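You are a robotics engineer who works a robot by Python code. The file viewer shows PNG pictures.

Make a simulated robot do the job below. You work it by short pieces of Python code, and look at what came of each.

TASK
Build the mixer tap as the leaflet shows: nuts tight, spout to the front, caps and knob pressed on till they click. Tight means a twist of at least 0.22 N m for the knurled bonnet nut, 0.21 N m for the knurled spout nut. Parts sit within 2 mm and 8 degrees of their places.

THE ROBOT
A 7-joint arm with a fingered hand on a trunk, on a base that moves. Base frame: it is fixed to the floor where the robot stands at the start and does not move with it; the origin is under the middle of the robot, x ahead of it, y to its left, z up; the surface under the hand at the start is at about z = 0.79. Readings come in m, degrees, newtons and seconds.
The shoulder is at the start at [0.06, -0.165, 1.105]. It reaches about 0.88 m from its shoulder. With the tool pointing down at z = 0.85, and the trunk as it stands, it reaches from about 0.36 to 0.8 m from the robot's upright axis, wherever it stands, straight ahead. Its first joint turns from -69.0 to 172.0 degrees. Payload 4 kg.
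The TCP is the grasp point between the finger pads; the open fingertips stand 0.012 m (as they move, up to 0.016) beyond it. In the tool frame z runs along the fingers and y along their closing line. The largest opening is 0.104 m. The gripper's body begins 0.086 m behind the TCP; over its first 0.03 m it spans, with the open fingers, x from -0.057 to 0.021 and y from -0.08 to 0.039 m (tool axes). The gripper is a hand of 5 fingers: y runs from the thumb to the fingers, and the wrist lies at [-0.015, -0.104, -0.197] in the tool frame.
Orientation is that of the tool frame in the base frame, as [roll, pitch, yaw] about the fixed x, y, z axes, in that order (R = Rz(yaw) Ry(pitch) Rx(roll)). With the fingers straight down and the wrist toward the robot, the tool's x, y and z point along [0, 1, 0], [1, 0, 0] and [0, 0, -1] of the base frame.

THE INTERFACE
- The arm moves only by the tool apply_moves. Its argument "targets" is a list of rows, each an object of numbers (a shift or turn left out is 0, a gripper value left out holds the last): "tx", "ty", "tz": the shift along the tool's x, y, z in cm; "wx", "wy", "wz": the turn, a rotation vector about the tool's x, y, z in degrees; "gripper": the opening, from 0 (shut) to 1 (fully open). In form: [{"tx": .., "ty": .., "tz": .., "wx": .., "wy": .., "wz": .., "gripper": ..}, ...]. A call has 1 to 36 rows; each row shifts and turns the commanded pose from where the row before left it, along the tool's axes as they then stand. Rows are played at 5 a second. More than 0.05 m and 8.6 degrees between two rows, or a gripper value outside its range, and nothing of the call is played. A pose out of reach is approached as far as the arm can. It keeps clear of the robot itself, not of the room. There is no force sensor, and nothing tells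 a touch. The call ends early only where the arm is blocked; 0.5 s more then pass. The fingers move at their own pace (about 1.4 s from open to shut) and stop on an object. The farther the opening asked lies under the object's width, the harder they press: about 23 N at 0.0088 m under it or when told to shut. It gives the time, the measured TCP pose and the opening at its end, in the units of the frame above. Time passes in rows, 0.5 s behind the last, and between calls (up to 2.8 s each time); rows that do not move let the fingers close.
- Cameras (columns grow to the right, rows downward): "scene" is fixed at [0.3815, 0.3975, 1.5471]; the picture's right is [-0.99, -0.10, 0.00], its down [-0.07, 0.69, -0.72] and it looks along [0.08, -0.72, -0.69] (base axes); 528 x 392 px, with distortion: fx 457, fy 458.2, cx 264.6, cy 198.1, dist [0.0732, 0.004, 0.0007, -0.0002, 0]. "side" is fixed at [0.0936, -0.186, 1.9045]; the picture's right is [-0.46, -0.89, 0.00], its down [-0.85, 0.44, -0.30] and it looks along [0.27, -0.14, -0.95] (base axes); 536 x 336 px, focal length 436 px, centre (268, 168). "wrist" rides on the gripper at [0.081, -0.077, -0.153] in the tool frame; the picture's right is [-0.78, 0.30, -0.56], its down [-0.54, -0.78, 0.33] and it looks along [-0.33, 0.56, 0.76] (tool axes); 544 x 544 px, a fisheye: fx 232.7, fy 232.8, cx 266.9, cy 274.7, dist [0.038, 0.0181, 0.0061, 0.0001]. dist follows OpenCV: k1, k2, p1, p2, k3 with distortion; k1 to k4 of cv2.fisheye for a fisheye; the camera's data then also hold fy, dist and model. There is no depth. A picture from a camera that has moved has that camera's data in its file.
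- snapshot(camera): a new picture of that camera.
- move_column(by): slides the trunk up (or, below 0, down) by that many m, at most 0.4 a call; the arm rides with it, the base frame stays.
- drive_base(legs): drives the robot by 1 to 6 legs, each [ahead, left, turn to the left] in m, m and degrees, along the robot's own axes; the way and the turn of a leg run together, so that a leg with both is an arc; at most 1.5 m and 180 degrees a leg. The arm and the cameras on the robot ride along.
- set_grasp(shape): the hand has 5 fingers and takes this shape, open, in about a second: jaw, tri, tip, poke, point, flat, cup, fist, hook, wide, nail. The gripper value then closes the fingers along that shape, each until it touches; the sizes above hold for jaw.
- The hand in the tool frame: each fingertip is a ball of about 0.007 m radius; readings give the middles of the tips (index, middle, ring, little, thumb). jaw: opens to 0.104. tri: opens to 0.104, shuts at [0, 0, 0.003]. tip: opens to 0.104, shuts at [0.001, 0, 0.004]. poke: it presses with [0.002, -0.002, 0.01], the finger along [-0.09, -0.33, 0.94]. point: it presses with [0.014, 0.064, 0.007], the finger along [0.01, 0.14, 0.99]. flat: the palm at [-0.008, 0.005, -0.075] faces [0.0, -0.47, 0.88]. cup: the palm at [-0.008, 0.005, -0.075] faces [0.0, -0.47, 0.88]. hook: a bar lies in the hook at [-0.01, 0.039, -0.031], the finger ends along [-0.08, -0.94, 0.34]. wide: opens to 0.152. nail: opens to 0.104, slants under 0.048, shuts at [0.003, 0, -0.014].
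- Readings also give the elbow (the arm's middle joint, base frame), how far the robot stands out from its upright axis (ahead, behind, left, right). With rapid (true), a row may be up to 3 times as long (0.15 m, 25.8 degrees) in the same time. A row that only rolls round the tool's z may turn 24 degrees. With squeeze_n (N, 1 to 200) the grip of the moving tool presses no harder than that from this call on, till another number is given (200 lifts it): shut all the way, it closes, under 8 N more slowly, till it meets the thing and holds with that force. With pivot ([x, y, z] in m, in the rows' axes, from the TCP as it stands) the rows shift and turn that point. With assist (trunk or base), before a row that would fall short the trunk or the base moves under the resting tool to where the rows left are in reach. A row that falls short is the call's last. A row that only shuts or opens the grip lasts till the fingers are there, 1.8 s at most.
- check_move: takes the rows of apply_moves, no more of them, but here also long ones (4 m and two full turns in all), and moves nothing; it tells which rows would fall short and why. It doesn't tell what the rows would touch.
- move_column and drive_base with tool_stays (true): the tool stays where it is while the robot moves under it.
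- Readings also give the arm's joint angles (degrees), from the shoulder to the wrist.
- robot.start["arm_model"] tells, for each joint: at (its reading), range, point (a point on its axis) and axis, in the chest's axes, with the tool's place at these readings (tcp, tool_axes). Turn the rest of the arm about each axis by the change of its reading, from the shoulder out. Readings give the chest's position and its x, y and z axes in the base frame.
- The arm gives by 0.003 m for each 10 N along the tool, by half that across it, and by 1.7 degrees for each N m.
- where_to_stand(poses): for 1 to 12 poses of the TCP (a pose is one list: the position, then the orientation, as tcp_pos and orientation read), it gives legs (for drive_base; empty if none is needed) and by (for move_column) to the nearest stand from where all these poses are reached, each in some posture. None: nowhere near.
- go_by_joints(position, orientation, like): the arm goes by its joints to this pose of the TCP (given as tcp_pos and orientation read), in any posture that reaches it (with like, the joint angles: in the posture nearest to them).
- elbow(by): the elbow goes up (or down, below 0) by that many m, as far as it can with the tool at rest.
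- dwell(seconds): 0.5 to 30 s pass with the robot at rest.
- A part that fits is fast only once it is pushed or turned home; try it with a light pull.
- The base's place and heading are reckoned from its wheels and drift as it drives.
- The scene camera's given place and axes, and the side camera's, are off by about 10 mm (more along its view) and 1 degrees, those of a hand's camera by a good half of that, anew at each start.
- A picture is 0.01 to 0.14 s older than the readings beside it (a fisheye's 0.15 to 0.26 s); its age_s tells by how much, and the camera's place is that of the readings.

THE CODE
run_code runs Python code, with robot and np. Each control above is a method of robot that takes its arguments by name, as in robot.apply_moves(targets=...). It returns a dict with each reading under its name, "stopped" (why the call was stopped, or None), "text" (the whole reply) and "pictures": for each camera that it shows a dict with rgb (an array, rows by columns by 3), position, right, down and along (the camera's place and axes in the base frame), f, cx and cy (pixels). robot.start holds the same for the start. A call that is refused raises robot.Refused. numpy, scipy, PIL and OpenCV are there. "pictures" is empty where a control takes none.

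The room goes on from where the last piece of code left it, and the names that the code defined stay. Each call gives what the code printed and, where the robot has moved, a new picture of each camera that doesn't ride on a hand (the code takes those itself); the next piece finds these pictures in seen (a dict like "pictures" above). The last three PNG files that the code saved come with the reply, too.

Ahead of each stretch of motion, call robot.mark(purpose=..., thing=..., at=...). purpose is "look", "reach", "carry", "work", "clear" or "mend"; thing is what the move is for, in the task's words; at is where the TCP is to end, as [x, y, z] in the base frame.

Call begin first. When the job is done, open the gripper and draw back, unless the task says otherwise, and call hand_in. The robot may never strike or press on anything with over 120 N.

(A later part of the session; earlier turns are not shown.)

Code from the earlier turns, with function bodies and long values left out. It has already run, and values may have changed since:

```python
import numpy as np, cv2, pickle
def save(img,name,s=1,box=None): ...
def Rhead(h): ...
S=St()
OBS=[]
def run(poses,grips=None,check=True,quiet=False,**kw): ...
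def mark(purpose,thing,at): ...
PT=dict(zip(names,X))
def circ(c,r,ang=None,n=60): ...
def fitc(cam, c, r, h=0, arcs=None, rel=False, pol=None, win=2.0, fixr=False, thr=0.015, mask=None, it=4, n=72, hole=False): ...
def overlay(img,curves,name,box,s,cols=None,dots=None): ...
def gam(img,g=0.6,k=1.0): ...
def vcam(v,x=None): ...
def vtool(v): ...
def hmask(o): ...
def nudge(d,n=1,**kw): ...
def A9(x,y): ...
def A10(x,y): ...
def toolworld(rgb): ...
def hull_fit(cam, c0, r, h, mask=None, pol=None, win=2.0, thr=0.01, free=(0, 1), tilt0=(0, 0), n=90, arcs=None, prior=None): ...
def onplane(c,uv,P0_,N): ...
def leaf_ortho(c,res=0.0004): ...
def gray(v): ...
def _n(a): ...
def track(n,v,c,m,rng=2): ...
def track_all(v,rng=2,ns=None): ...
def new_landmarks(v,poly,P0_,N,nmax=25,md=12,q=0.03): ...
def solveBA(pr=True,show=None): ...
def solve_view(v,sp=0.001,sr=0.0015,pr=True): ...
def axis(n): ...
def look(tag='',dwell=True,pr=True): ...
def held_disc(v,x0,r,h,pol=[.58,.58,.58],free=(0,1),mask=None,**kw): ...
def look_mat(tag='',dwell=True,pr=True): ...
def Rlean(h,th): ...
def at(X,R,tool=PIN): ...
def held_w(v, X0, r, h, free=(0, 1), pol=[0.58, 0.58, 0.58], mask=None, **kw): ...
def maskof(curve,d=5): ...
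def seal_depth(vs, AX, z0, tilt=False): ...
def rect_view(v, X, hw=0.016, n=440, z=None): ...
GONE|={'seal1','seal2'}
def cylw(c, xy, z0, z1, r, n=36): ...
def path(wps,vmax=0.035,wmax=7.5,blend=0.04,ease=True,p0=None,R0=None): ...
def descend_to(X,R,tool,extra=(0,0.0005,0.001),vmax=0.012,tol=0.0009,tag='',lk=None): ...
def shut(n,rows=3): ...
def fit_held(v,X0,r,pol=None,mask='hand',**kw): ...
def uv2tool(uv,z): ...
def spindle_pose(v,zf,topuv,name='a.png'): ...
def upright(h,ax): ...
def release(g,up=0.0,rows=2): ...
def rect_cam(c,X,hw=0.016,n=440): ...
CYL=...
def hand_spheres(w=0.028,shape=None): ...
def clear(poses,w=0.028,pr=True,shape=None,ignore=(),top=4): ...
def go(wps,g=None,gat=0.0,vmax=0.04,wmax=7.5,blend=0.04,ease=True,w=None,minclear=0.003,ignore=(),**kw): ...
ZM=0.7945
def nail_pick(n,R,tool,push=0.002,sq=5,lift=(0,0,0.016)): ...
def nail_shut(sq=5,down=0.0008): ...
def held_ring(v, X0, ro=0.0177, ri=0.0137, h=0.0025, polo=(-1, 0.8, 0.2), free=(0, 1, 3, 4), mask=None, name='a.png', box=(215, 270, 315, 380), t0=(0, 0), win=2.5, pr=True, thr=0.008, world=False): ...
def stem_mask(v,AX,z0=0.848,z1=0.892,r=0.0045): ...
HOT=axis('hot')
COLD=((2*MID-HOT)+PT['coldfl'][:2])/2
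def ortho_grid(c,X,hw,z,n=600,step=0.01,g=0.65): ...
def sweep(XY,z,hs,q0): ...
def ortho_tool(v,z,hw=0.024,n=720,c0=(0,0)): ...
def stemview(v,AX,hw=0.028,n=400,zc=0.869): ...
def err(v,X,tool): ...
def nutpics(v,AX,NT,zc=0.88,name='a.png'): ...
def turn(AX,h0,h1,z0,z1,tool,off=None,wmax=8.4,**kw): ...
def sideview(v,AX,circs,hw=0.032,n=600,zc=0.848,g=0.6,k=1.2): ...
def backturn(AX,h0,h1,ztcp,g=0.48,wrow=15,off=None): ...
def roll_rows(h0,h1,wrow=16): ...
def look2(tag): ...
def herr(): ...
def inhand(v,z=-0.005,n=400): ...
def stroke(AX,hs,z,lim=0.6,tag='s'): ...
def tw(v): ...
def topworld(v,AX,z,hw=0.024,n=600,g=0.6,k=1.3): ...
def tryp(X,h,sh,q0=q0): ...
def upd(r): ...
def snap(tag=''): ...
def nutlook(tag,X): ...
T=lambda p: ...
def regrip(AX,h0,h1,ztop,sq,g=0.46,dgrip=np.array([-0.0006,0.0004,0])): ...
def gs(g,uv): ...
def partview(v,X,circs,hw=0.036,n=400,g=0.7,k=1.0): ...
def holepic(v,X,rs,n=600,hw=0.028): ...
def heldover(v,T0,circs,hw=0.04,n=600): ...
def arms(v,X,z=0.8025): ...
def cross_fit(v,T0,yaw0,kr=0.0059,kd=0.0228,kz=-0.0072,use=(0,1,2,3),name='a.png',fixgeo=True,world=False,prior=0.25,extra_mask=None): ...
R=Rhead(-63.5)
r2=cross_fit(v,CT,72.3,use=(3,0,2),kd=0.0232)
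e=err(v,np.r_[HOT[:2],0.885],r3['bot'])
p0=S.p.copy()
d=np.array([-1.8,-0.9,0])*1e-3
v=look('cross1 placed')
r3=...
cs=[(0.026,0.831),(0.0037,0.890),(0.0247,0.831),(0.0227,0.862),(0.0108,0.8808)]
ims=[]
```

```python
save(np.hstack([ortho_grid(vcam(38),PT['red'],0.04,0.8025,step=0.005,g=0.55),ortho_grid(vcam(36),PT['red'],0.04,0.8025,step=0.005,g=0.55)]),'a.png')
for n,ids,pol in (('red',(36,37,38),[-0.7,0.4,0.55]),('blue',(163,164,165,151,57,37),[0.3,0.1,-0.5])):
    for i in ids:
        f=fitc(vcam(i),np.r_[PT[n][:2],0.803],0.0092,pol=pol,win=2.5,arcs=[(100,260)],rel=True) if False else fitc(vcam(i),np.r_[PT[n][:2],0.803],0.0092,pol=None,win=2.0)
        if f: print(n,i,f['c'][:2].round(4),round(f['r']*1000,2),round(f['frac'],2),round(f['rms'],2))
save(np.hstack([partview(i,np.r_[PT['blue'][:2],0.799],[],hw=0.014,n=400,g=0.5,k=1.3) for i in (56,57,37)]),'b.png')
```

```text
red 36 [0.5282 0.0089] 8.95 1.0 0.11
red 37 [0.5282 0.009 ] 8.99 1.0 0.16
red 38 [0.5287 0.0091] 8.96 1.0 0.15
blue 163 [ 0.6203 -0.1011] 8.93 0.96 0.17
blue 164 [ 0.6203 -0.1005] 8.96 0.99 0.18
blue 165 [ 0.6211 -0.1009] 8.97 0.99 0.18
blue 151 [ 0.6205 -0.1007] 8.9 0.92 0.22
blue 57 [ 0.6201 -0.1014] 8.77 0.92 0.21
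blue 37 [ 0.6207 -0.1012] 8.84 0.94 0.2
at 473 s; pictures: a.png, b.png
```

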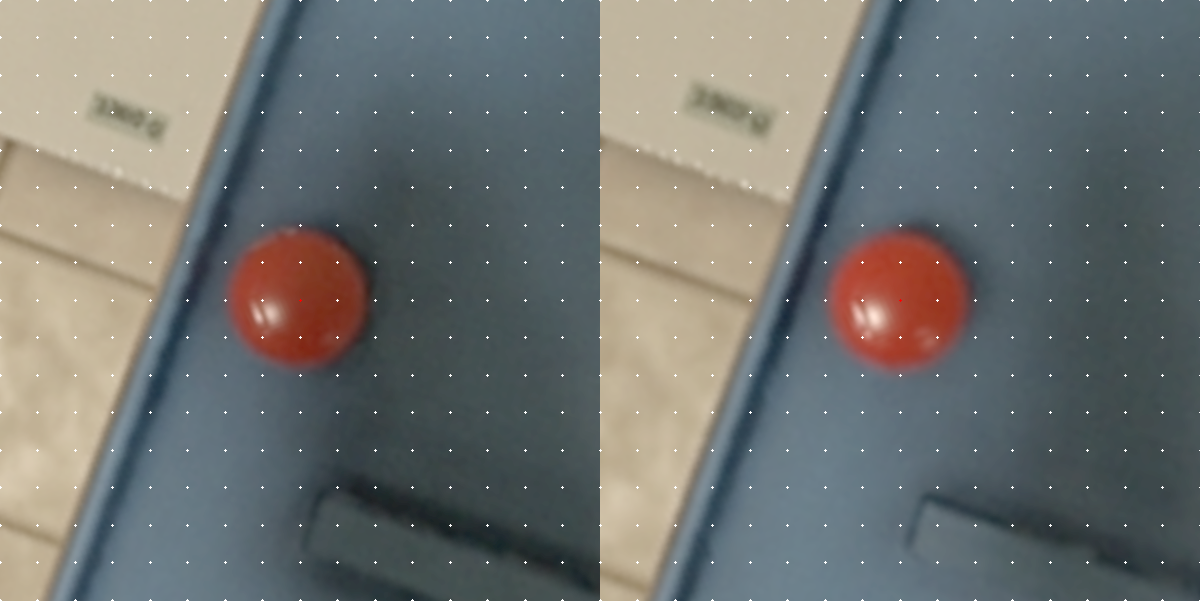

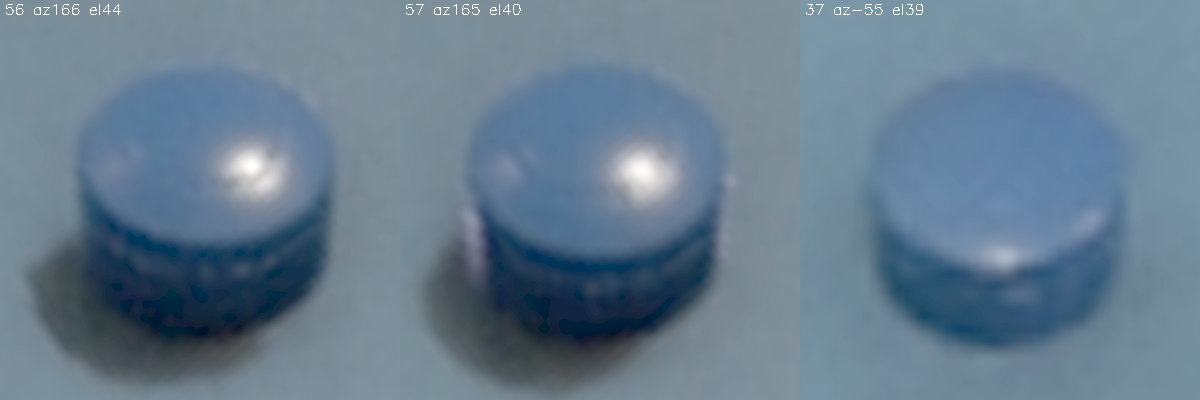

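```python
PT['red']=np.array([0.5283,0.009,0.8035]); PT['blue']=np.array([0.6205,-0.1011,0.8035])
mark('reach','red cap',np.r_[PT['red'][:2],0.8055])
go([(S.p+[0.03,0.04,0.004],Rhead(-60))],vmax=0.03,ignore=('hotsp','hotcr')) if False else None
upd(robot.set_grasp(shape='tri'))
R=Rhead(-28); S.off=np.array([-0.006,0.0055,0.0068]); S.offR=np.eye(3)
KT=np.array([-0.0002,0.0012,0.011])
t=at(np.r_[PT['red'][:2],ZM+0.017],R,KT)
go([(S.p+[0.05,0.05,0.004],Rhead(-60)),(np.array([0.51,-0.2,0.875]),Rhead(-42)),(t+[0,-0.012,0.026],R),(t,R,0.018)],vmax=0.045,g=0.27,w=0.04,ignore=('red','hotsp','hotcr'))
v=look_mat('above red'); print(S.off*1000,tw(v),OBS[v]['tips'][[0,1,4]]*1000)
c=vcam(v); f=fitc(c,PT['red'],0.009,fixr=True,win=4,pol=[-0.7,0.4,0.55],mask=hmask(OBS[v]),h=0); p,Rv=vtool(v); print(f['c'],f['frac'],Rv.T@(f['c']-p)*1000)
overlay(gam(c.rgb),[f['curve'],c.proj(circ(np.r_[f['c'][:2],ZM],0.009))],'a.png',(180,250,340,410),5)
```

```text
t 477.9 tcp [0.5274 0.0083 0.8243] head -27.9 err mm [-5.9  4.   8.6] deg [-0.   -0.    0.13] w 0.0292 stop None
obs 170 above red
view 170 n 7 med 0.08 true-read [ 0.19  0.22 -0.68] [ 0.1  -0.01 -0.02] true-cmd [-5.65  4.25  8.02] {'spout': [-0.0, -0.0]}
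[-5.6542  4.2504  8.0245] [ 0.1  -0.01  0.11] [[  7.8  21.3   4.4]
 [ -7.7  20.8   4.1]
 [  0.1 -20.6   2.3]]
[0.5279 0.0092 0.8035] 0.7777777777777778 [ 0.7056 -0.1491 20.2257]
at 478 s; pictures: scene, side, a.png
```

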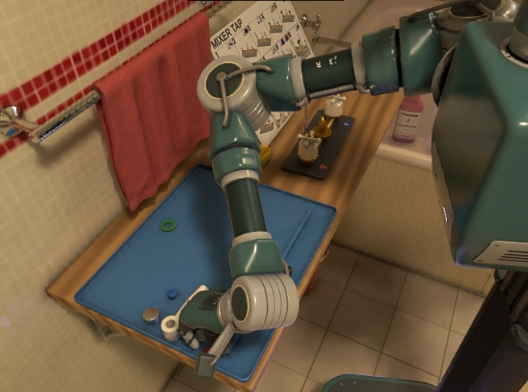

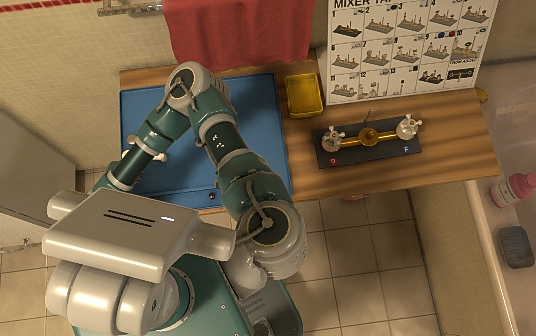

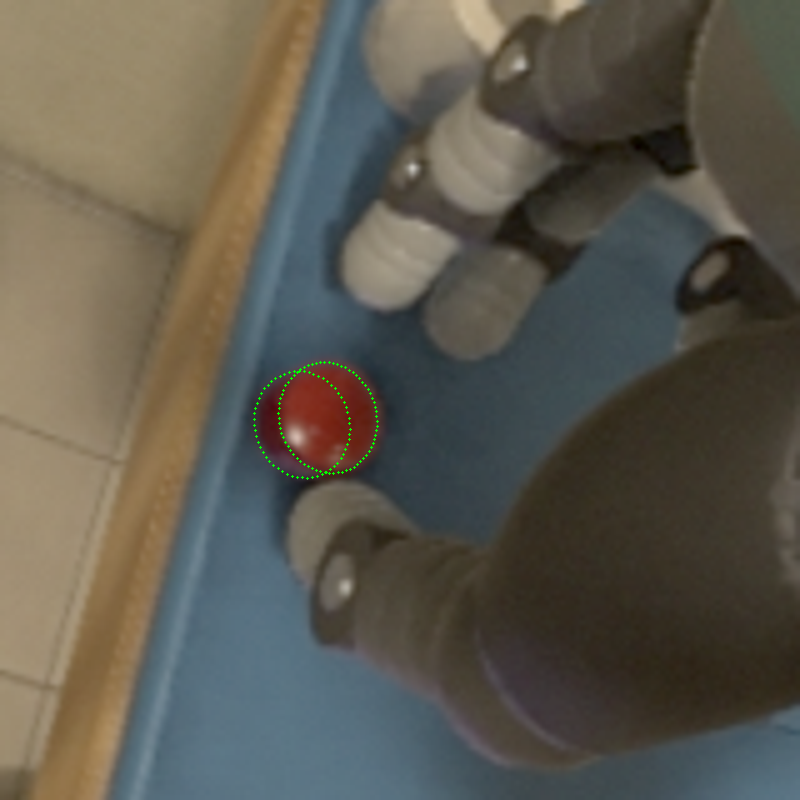

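```python
X=np.array([0.5281,0.0089,ZM])
go([(at(X+[0,0,0.006],R,KT),R,0.008),(at(X-[0,0,0.0008],R,KT),R,0.004)],blend=0.002,ignore=('red',))
v=look_mat('red low',pr=False); c=vcam(v); p,Rv=vtool(v)
def capfit(v,T0,col,free=(0,1),world=False,name='a.png',r=0.00895,h=0.009,**kw):
    p,Rv=vtool(v); c=vcam(v); X0=np.asarray(T0) if world else p+Rv@np.asarray(T0)
    f=hull_fit(c,X0,r,h,mask=hmask(OBS[v]) if 'mask' not in kw else kw.pop('mask'),pol=col,free=free,**kw); f['t']=Rv.T@(f['c']-p)
    print({k:(np.round(x,4) if np.size(x)<5 else '..') for k,x in f.items() if k not in('t',)},'tool',(f['t']*1000).round(2))
    u=c.proj(f['c'][None])[0]
    if name: overlay(gam(c.rgb,0.6),[f['curve']] if 'curve' in f else [],name,tuple(np.round(np.r_[u-40,u+40]).astype(int)),10,dots=f.get('E'))
    return f
RED=[-0.7,0.5,0.5]
f=capfit(v,X+[0,0,0.0045],RED,world=True); print(S.off*1000,Rv.T@(X-p)*1000)
```

```text
t 479.7 tcp [0.5269 0.0109 0.8057] head -27.9 err mm [-5.9  5.5  9. ] deg [ 0.09 -0.05  0.13] w 0.0292 stop None
obs 171 red low
{'c': array([0.5279, 0.0082, 0.799 ]), 'tilt': array([0., 0.]), 'r': np.float64(0.009), 'curve': '..', 'E': '..', 'rms': np.float64(0.2528), 'n': np.int64(78)} tool [-1.58  2.19  6.95]
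[-6.0617  5.2205  9.2793] [-0.8845  2.0092 11.4528]
at 480 s; pictures: scene, side, a.png
```

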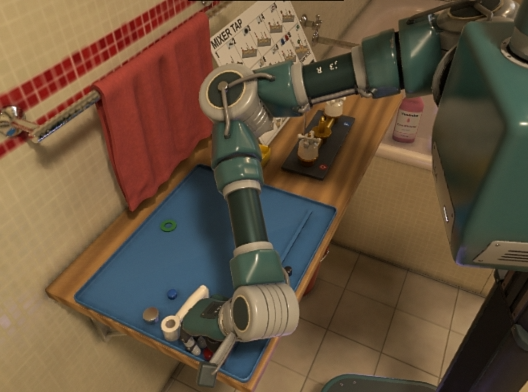

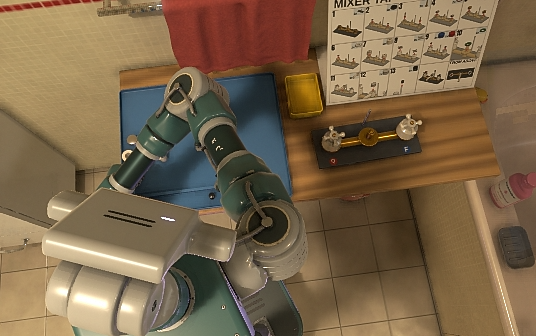

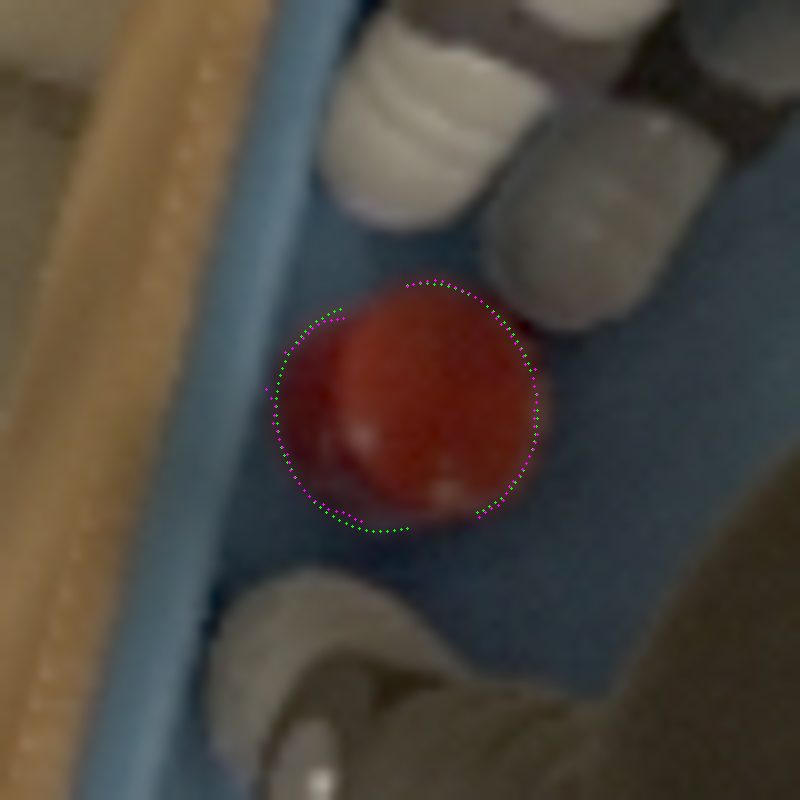

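```python
p1=S.p+R@np.array([-0.0012,0.0006,0.0])
run([(p1,R)]*3,[None,0.0,None],check=False,squeeze_n=7); GONE.add('red')
v=look_mat('red gripped',pr=False); print(OBS[v]['tips'][[0,1,4]]*1000,S.last['width'],S.off*1000)
f0=capfit(v,X+[0,0,0.0045],RED,world=True,name='b.png')
mark('carry','red cap',np.r_[HOT[:2],0.893])
nudge([0,0,20],3)
v=look_mat('red lifted',pr=False); print(OBS[v]['tips'][[0,1,4]]*1000,S.last['width'])
f=capfit(v,f0['t'],RED)
```

```text
t 481.9 tcp [0.5265 0.0102 0.8064] head -27.8 err mm [-6.3  6.1  9.7] deg [0.14 0.04 0.23] w 0.0112 stop None
obs 172 red gripped
[[  9.   12.3   4.1]
 [ -9.4  11.4   4.2]
 [ -0.1 -13.9   3.4]] 0.0115 [-6.7874  5.7995  9.774 ]
{'c': array([0.5262, 0.0095, 0.799 ]), 'tilt': array([0., 0.]), 'r': np.float64(0.009), 'curve': '..', 'E': '..', 'rms': np.float64(0.2133), 'n': np.int64(57)} tool [-0.2   0.39  7.45]
t 483.4 tcp [0.5261 0.0079 0.8239] head -27.8 err mm [-6.7  3.8  7.2] deg [ 0.09 -0.05  0.23] w 0.0115 stop None
obs 173 red lifted
[[  9.   12.3   4.1]
 [ -9.4  11.4   4.2]
 [ -0.1 -13.9   3.4]] 0.0115
{'c': array([0.5264, 0.0074, 0.8165]), 'tilt': array([0., 0.]), 'r': np.float64(0.009), 'curve': '..', 'E': '..', 'rms': np.float64(0.1718), 'n': np.int64(55)} tool [-0.32  0.55  7.45]
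at 484 s; pictures: scene, side, b.png, a.png
```

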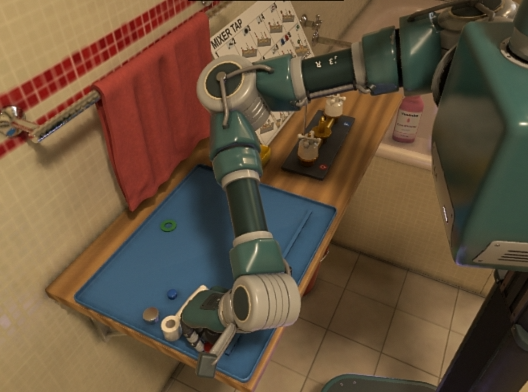

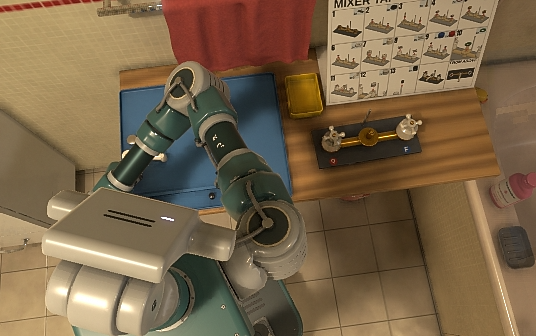

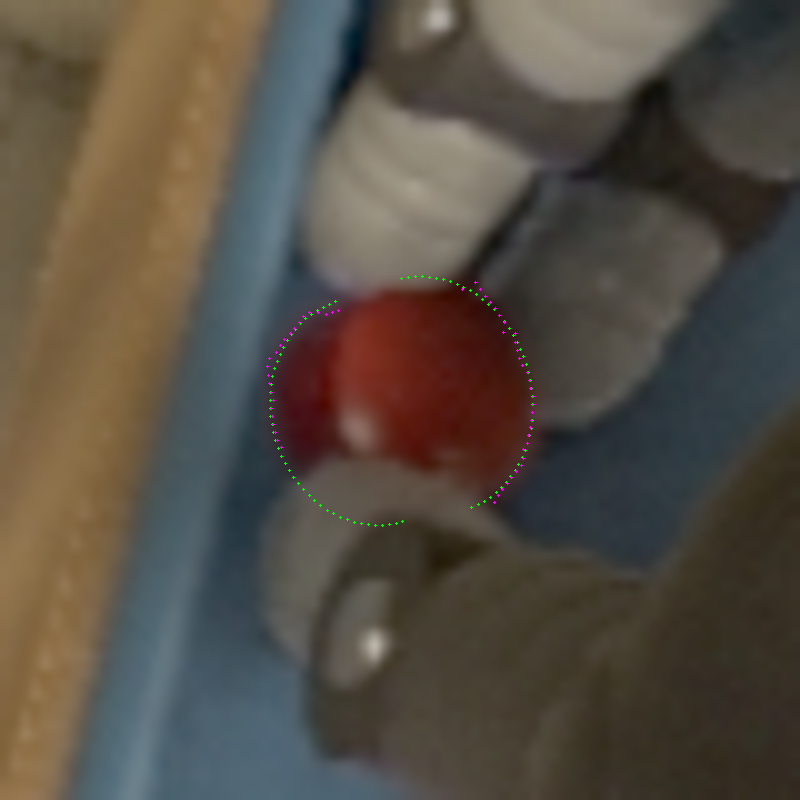

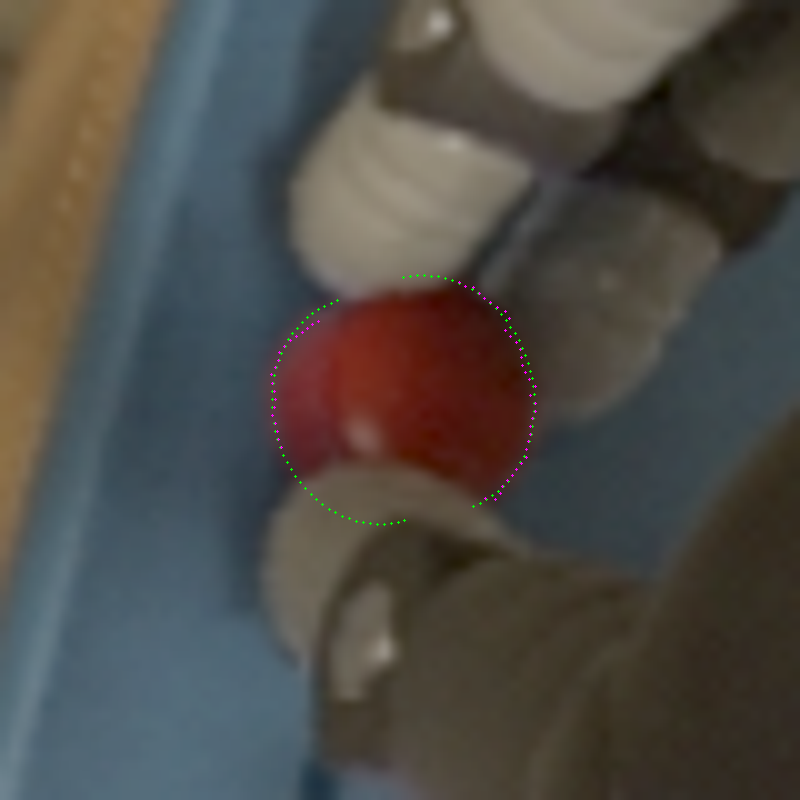

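```python
KM=np.array([-0.0001,0.0002,0.0070]); KB=KM+[0,0,0.0045]
R=Rhead(-105); S.off=np.array([-0.0058,0.0045,0.005]); S.offR=np.eye(3)
t=at(np.r_[HOT[:2],0.8965],R,KB); p0=S.p.copy()
go([(p0+[-0.003,-0.015,0.03],S.R,0.025),(np.array([0.46,-0.27,0.90]),Rhead(-72)),(t+[0.008,0.03,0.008],R),(t,R,0.012)],vmax=0.045,minclear=0.001)
v=look('red over hot'); print(S.off*1000,tw(v),OBS[v]['tips'][[0,1,4]]*1000,S.last['width'])
f=capfit(v,KM,[-0.3,0.8,0.3]); print(err(v,np.r_[HOT[:2],0.8965],f['t']+[0,0,0.0045]))
save(gam(stemview(v,HOT,n=800,zc=0.893,hw=0.022),0.8,1.1),'b.png')
```

```text
close: {'hotsp': (0.0047, 'tipT'), 'hotcr': (0.0105, 'tipT')}
t 488.3 tcp [ 0.3848 -0.5117  0.9091] head -104.9 err mm [-3.8  6.3  6.1] deg [ 0.17 -0.15  0.13] w 0.0115 stop None
obs 174 red over hot
view 174 n 67 med 0.04 true-read [-0.44  0.31  0.32] [-0.13 -0.04 -0.02] true-cmd [-3.97  6.1   5.52] {}
[-3.9746  6.0974  5.517 ] [ 0.04 -0.19  0.01] [[  9.   12.3   4.1]
 [ -9.4  11.4   4.2]
 [ -0.1 -13.9   3.4]] 0.0115
{'c': array([ 0.3847, -0.5122,  0.9015]), 'tilt': array([0., 0.]), 'r': np.float64(0.009), 'curve': '..', 'E': '..', 'rms': np.float64(0.2997), 'n': np.int64(51)} tool [0.1  0.35 7.  ]
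[-2.0185 -1.4054 -0.5165]
at 489 s; pictures: scene, side, a.png, b.png
```

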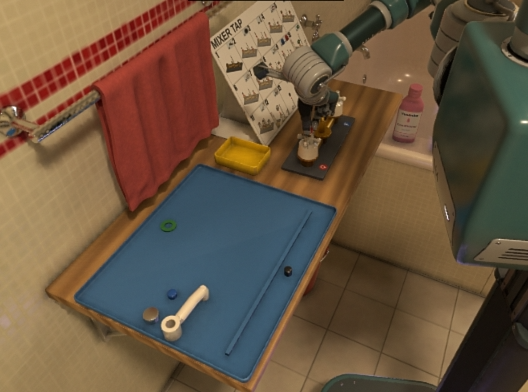

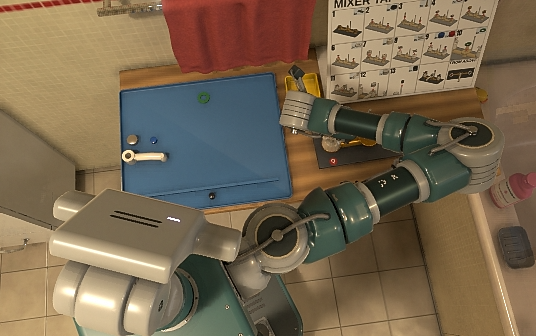

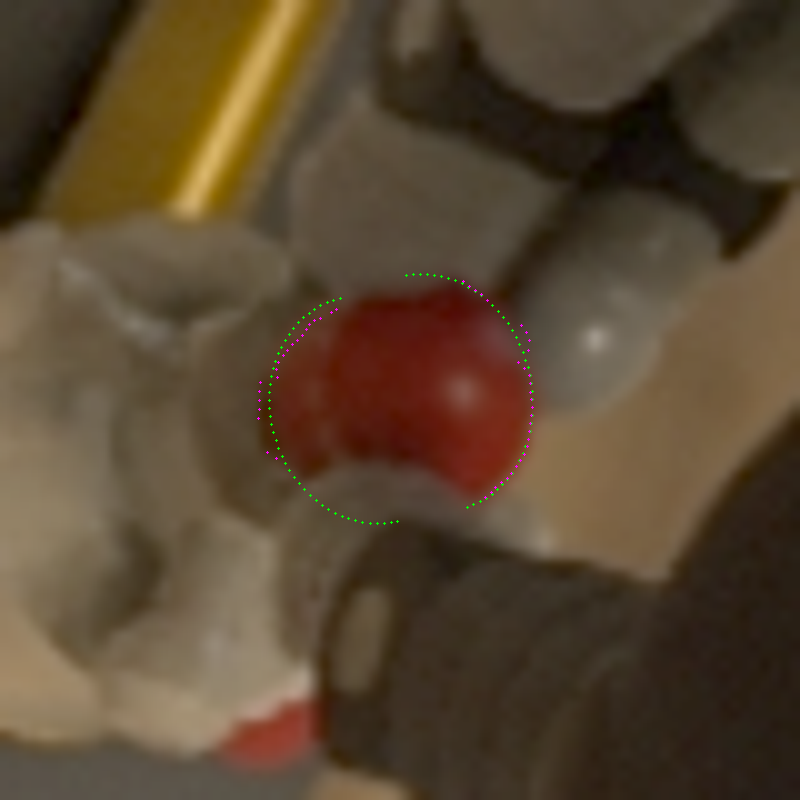

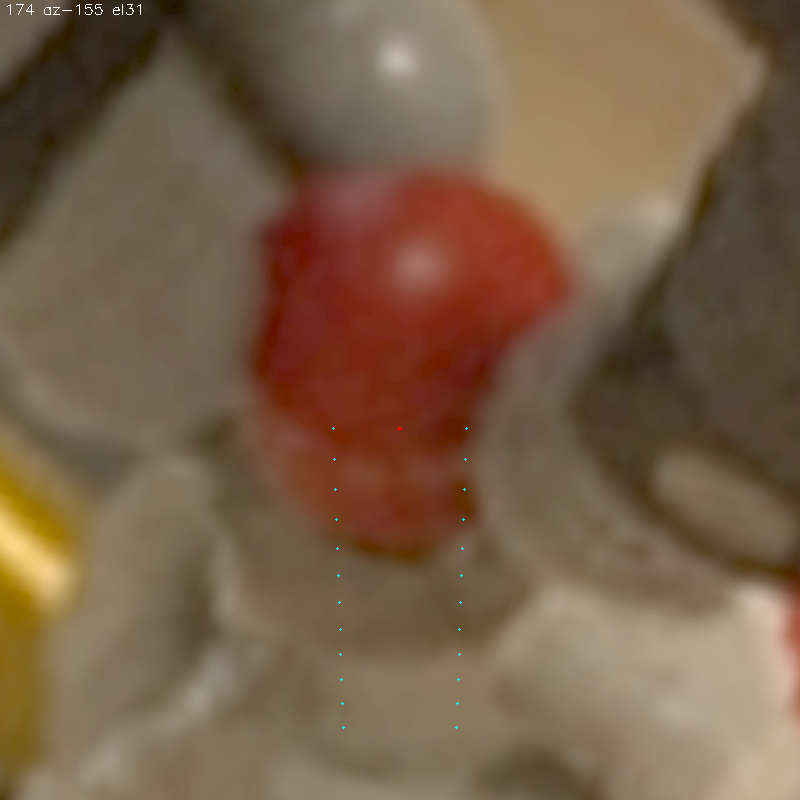

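```python
KB=np.array([0.0,0.0003,0.0115])
nudge([-2.0,-1.4,-4.3],2)
v=look('red at tip'); e=err(v,np.r_[HOT[:2],0.8925],KB); print(e,S.off*1000)
```

```text
t 489.5 tcp [ 0.3818 -0.5135  0.9042] head -105.0 err mm [-4.8  5.9  5.5] deg [ 0.17 -0.15  0.03] w 0.0115 stop None
obs 175 red at tip
view 175 n 68 med 0.04 true-read [-0.54 -0.02  0.7 ] [-0.13 -0.02 -0.04] true-cmd [-5.47  5.55  6.2 ] {}
[ 1.5666  0.4632 -0.8984] [-5.4716  5.5524  6.1987]
at 490 s; pictures: scene, side
```

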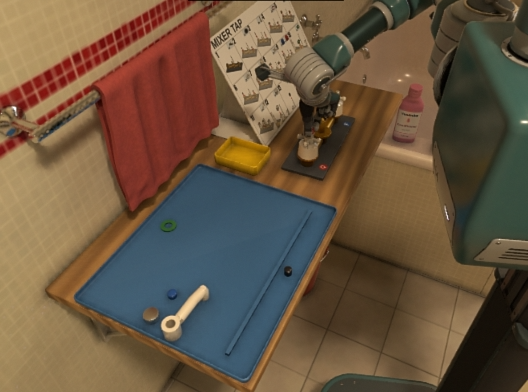

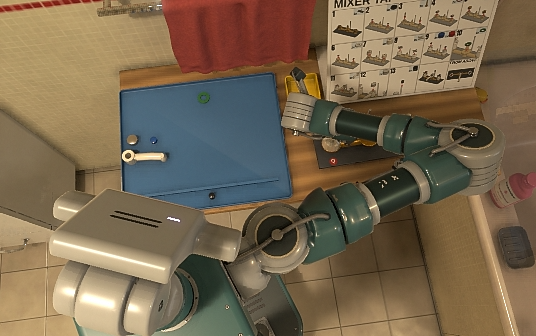

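```python
nudge([1.3,0.4,-1.3])
v=look('red at tip 2'); e=err(v,np.r_[HOT[:2],0.892],KB); print(e,S.off*1000)
```

```text
t 490.6 tcp [ 0.3823 -0.5138  0.9031] head -105.0 err mm [-5.6  5.2  5.7] deg [ 0.17 -0.15  0.03] w 0.0115 stop None
obs 176 red at tip 2
view 176 n 67 med 0.04 true-read [-0.19 -0.1  -0.08] [-0.13 -0.03 -0.01] true-cmd [-5.92  5.08  5.72] {}
[0.7143 0.5368 0.3798] [-5.9206  5.0777  5.7206]
at 491 s; pictures: scene, side
```

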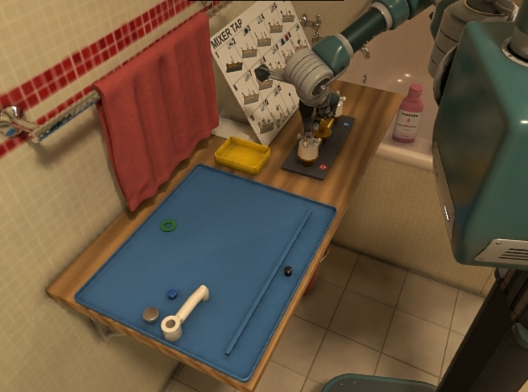

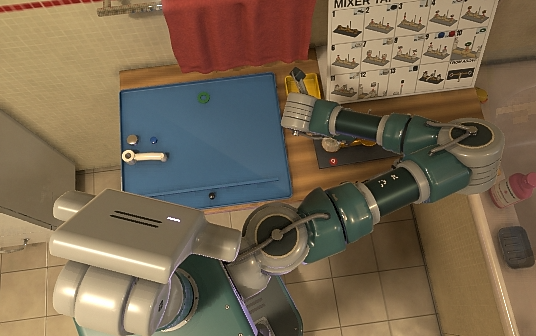

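```python
p0=S.p.copy(); d=np.array([0.6,0.4,0])*1e-3
run([(p0+d+[0,0,-z*1e-3],R) for z in (0.8,2.3,4,5.7,7.2)])
v=look('red on tip'); e=err(v,np.r_[HOT[:2],0.885],KB); print(e,S.off*1000,OBS[v]['tips'][[0,1,4]]*1000,S.last['width'])
f=capfit(v,KM,[-0.3,0.8,0.3])
save(gam(stemview(v,HOT,n=800,zc=0.886,hw=0.022),0.8,1.1),'b.png')
```

```text
t 492.6 tcp [ 0.3829 -0.5133  0.8962] head -105.0 err mm [-5.6  5.3  6. ] deg [ 0.14 -0.24  0.03] w 0.0116 stop None
obs 177 red on tip
view 177 n 64 med 0.04 true-read [ 0.51 -0.28 -0.28] [-0.16 -0.04 -0.03] true-cmd [-5.23  4.99  5.32] {}
[-0.583   0.2261  0.9841] [-5.2255  4.9944  5.3162] [[  8.5  10.7   4. ]
 [ -9.4  11.4   4.2]
 [ -0.1 -13.9   3.4]] 0.0116
{'c': array([ 0.383 , -0.5142,  0.8885]), 'tilt': array([0., 0.]), 'r': np.float64(0.009), 'curve': '..', 'E': '..', 'rms': np.float64(0.1159), 'n': np.int64(28)} tool [-0.16  0.7   7.  ]
at 493 s; pictures: scene, side, a.png, b.png
```

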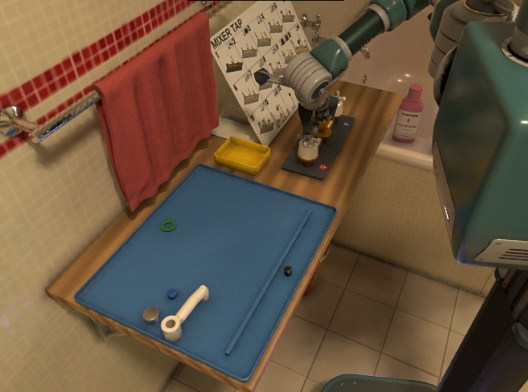

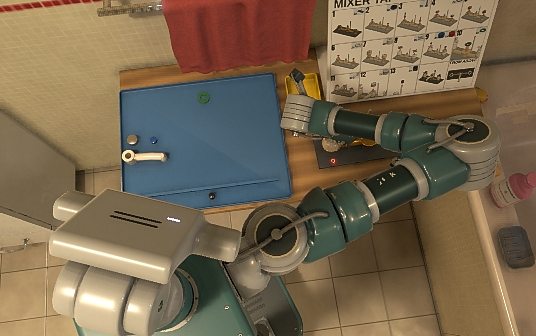

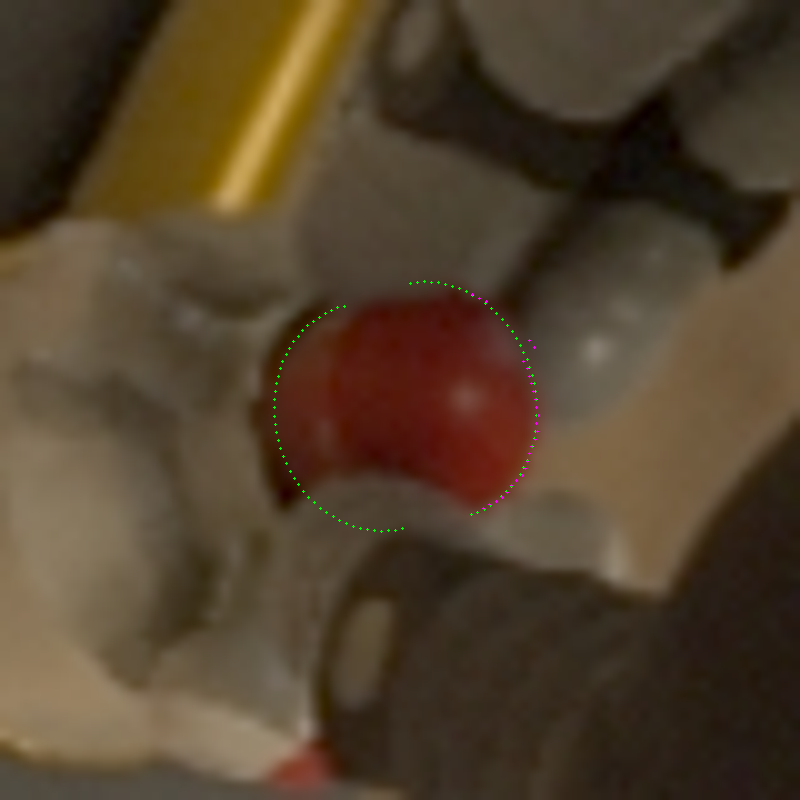

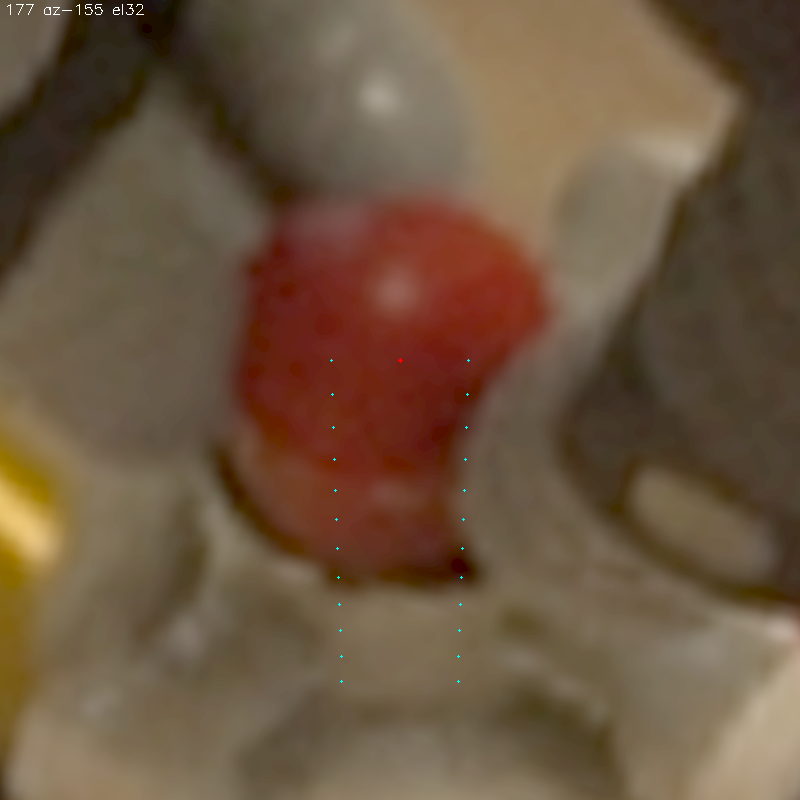

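```python
mark('work','red cap',np.r_[HOT[:2],0.893])
log=[]
def step(dz,tag,dxy=(0,0),AXY=None,**kw):
    nudge([dxy[0],dxy[1],dz],2,quiet=True,**kw)
    v=look(tag,pr=False); p,Rv=vtool(v); print(tag,'cmd z %.4f true z %.4f give %.2f'%(S.p[2],p[2],S.off[2]*1000),'xy',(p[:2]*1000).round(1),np.round(OBS[v]['tips'][[0,1,4]]*1000,1).tolist(),S.last['width']); log.append(v); return v
run([(S.p,R)],[0.0],check=False,squeeze_n=15,quiet=True)
v=step(-3,'push1',dxy=(-0.3,0.2))
v=step(-3,'push2')
save(np.hstack([gam(stemview(i,HOT,n=600,zc=0.886,hw=0.022),0.8,1.1) for i in log[-2:]]),'b.png')
```

```text
obs 178 push1
push1 cmd z 0.8872 true z 0.8949 give 7.68 xy [ 382.4 -513.4] [[8.5, 10.7, 4.0], [-8.7, 10.4, 2.9], [-0.9, -12.8, 2.9]] 0.0104
obs 179 push2
push2 cmd z 0.8842 true z 0.8940 give 9.81 xy [ 382.9 -513.5] [[8.3, 11.0, 2.9], [-8.3, 9.8, 3.0], [0.2, -13.5, 3.0]] 0.0119
at 496 s; pictures: scene, side, b.png
```

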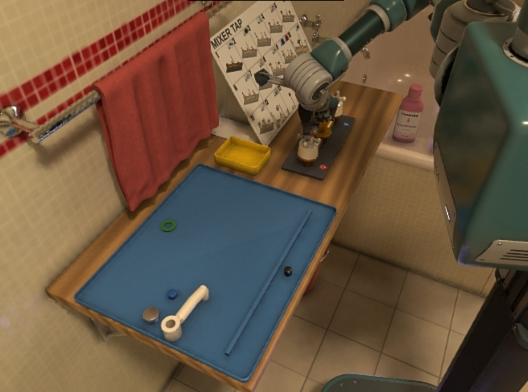

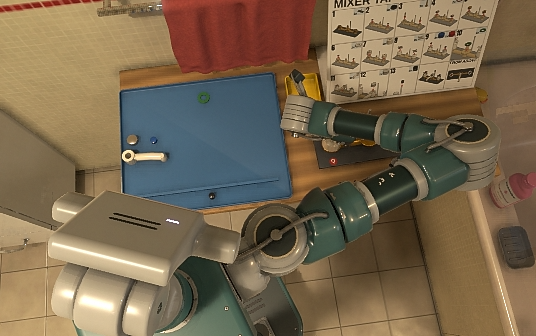

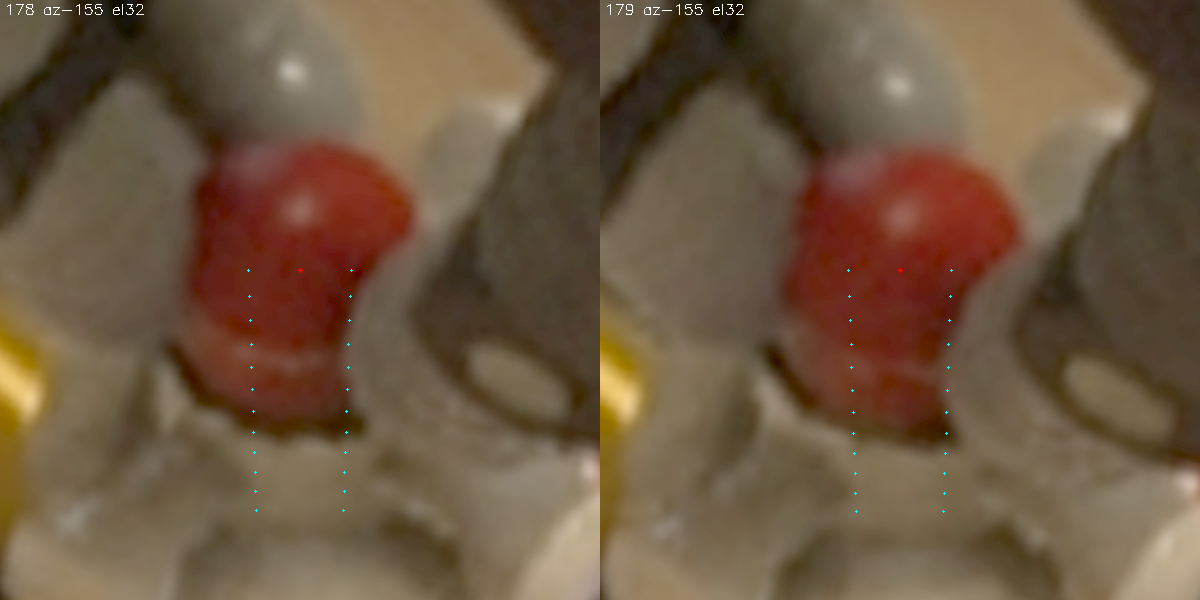

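```python
v=step(-3.5,'push3',squeeze_n=20)
save(np.hstack([gam(stemview(i,HOT,n=600,zc=0.886,hw=0.022),0.8,1.1) for i in log[-2:]]),'b.png')
```

```text
obs 180 push3
push3 cmd z 0.8807 true z 0.8928 give 12.11 xy [ 382.5 -514.2] [[9.2, 10.2, 2.2], [-8.6, 10.2, 2.3], [-0.2, -14.4, 2.9]] 0.01
at 498 s; pictures: scene, side, b.png
```

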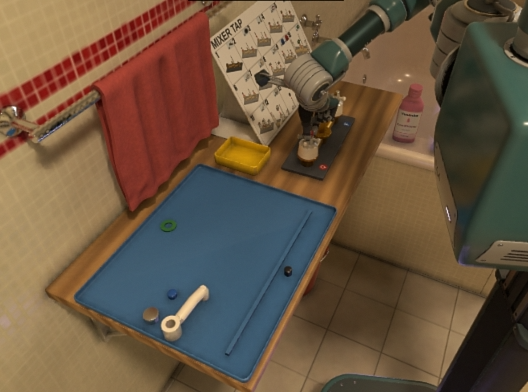

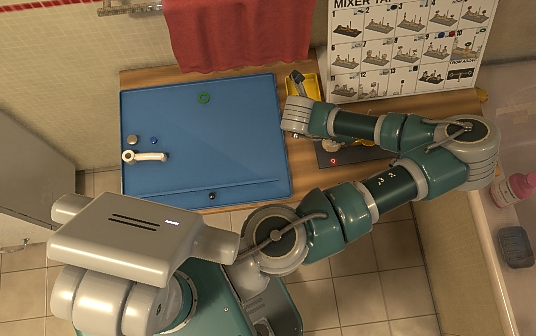

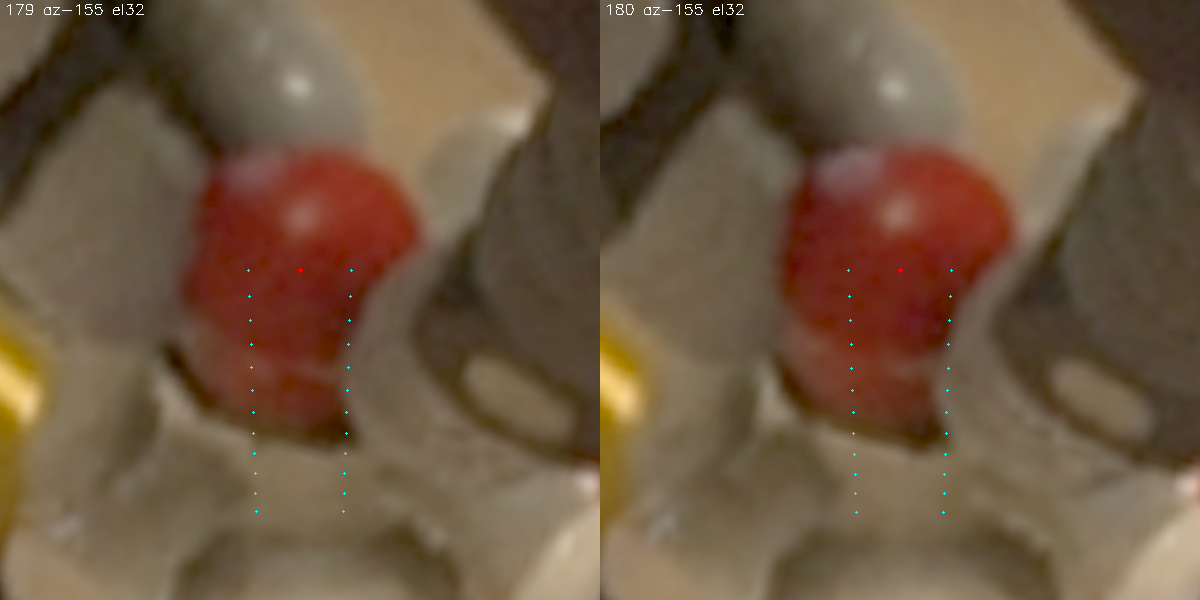

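```python
v=step(+7.5,'unload',squeeze_n=8)
v=step(+5,'pull')
save(np.hstack([gam(stemview(i,HOT,n=600,zc=0.886,hw=0.022),0.8,1.1) for i in log[-2:]]),'b.png')
```

```text
obs 181 unload
unload cmd z 0.8882 true z 0.8943 give 6.14 xy [ 383. -513.] [[9.3, 11.5, 4.1], [-8.6, 9.7, 3.1], [0.2, -14.5, 2.5]] 0.0108
obs 182 pull
pull cmd z 0.8932 true z 0.8971 give 3.86 xy [ 382.7 -513.6] [[9.3, 11.5, 4.1], [-9.5, 9.8, 2.7], [0.2, -14.5, 2.5]] 0.011
at 500 s; pictures: scene, side, b.png
```

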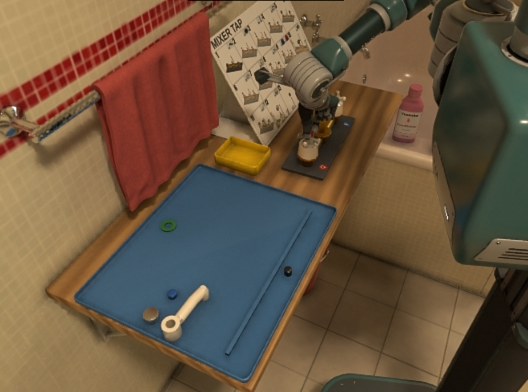

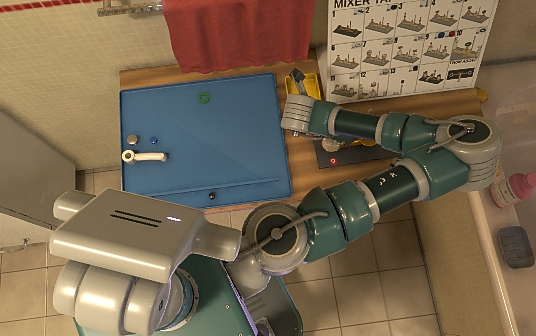

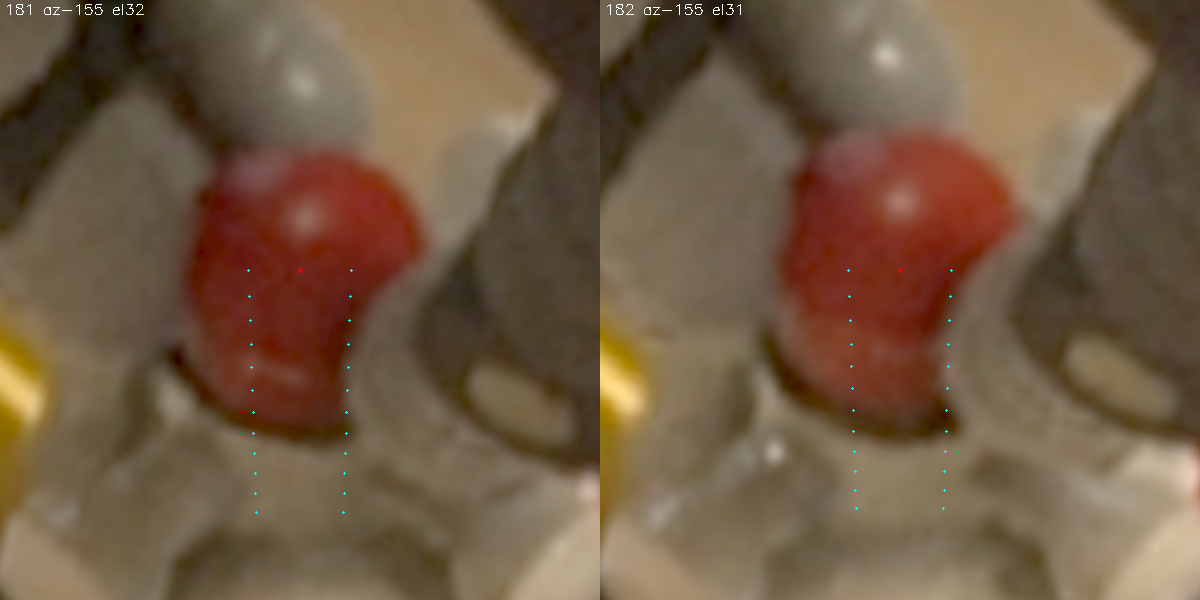

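```python
v=step(+2.2,'pull2')
save(np.hstack([gam(stemview(i,HOT,n=600,zc=0.886,hw=0.022),0.8,1.1) for i in log[-2:]]),'b.png')
```

```text
obs 183 pull2
pull2 cmd z 0.8954 true z 0.9010 give 5.56 xy [ 381.7 -513.3] [[9.3, 11.5, 4.1], [-9.5, 9.8, 2.7], [0.2, -14.5, 2.5]] 0.0111
at 502 s; pictures: scene, side, b.png
```

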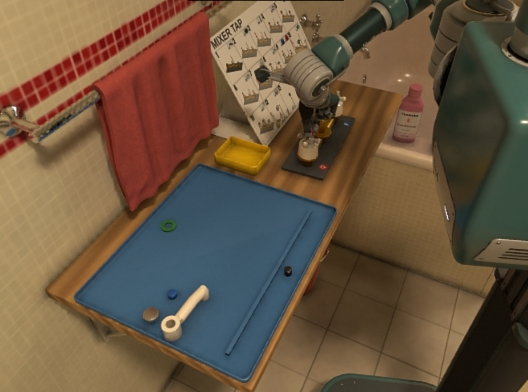

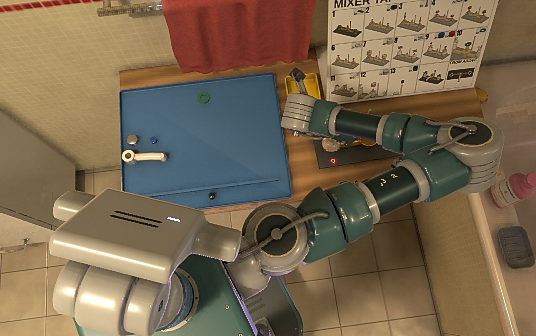

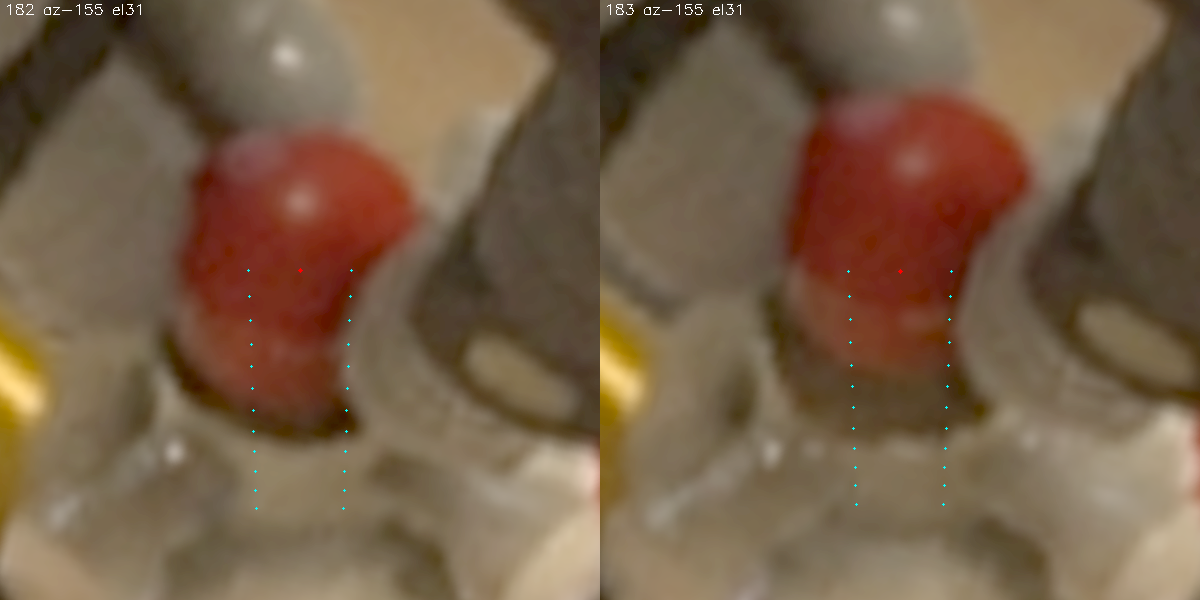

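```python
mark('mend','red cap',np.r_[HOT[:2],0.895])
nudge([0.6,-0.2,4.0],2,quiet=True)
v=look('red clear'); f=capfit(v,KM,[-0.3,0.8,0.3]); KB2=f['t']+[0,0,0.0045]; print(err(v,np.r_[HOT[:2],0.8935],KB2),S.off*1000)
save(gam(stemview(v,HOT,n=800,zc=0.893,hw=0.022),0.8,1.1),'b.png')
```

```text
obs 184 red clear
view 184 n 69 med 0.04 true-read [-0.35  0.43  0.89] [-0.02 -0.02 -0.11] true-cmd [-5.28  5.71  5.59] {}
{'c': array([ 0.383, -0.513,  0.898]), 'tilt': array([0., 0.]), 'r': np.float64(0.009), 'curve': '..', 'E': '..', 'rms': np.float64(0.3027), 'n': np.int64(48)} tool [-0.48  0.38  7.  ]
[-0.3177 -0.5668  0.0139] [-5.2825  5.7083  5.5867]
at 503 s; pictures: scene, side, a.png, b.png
```

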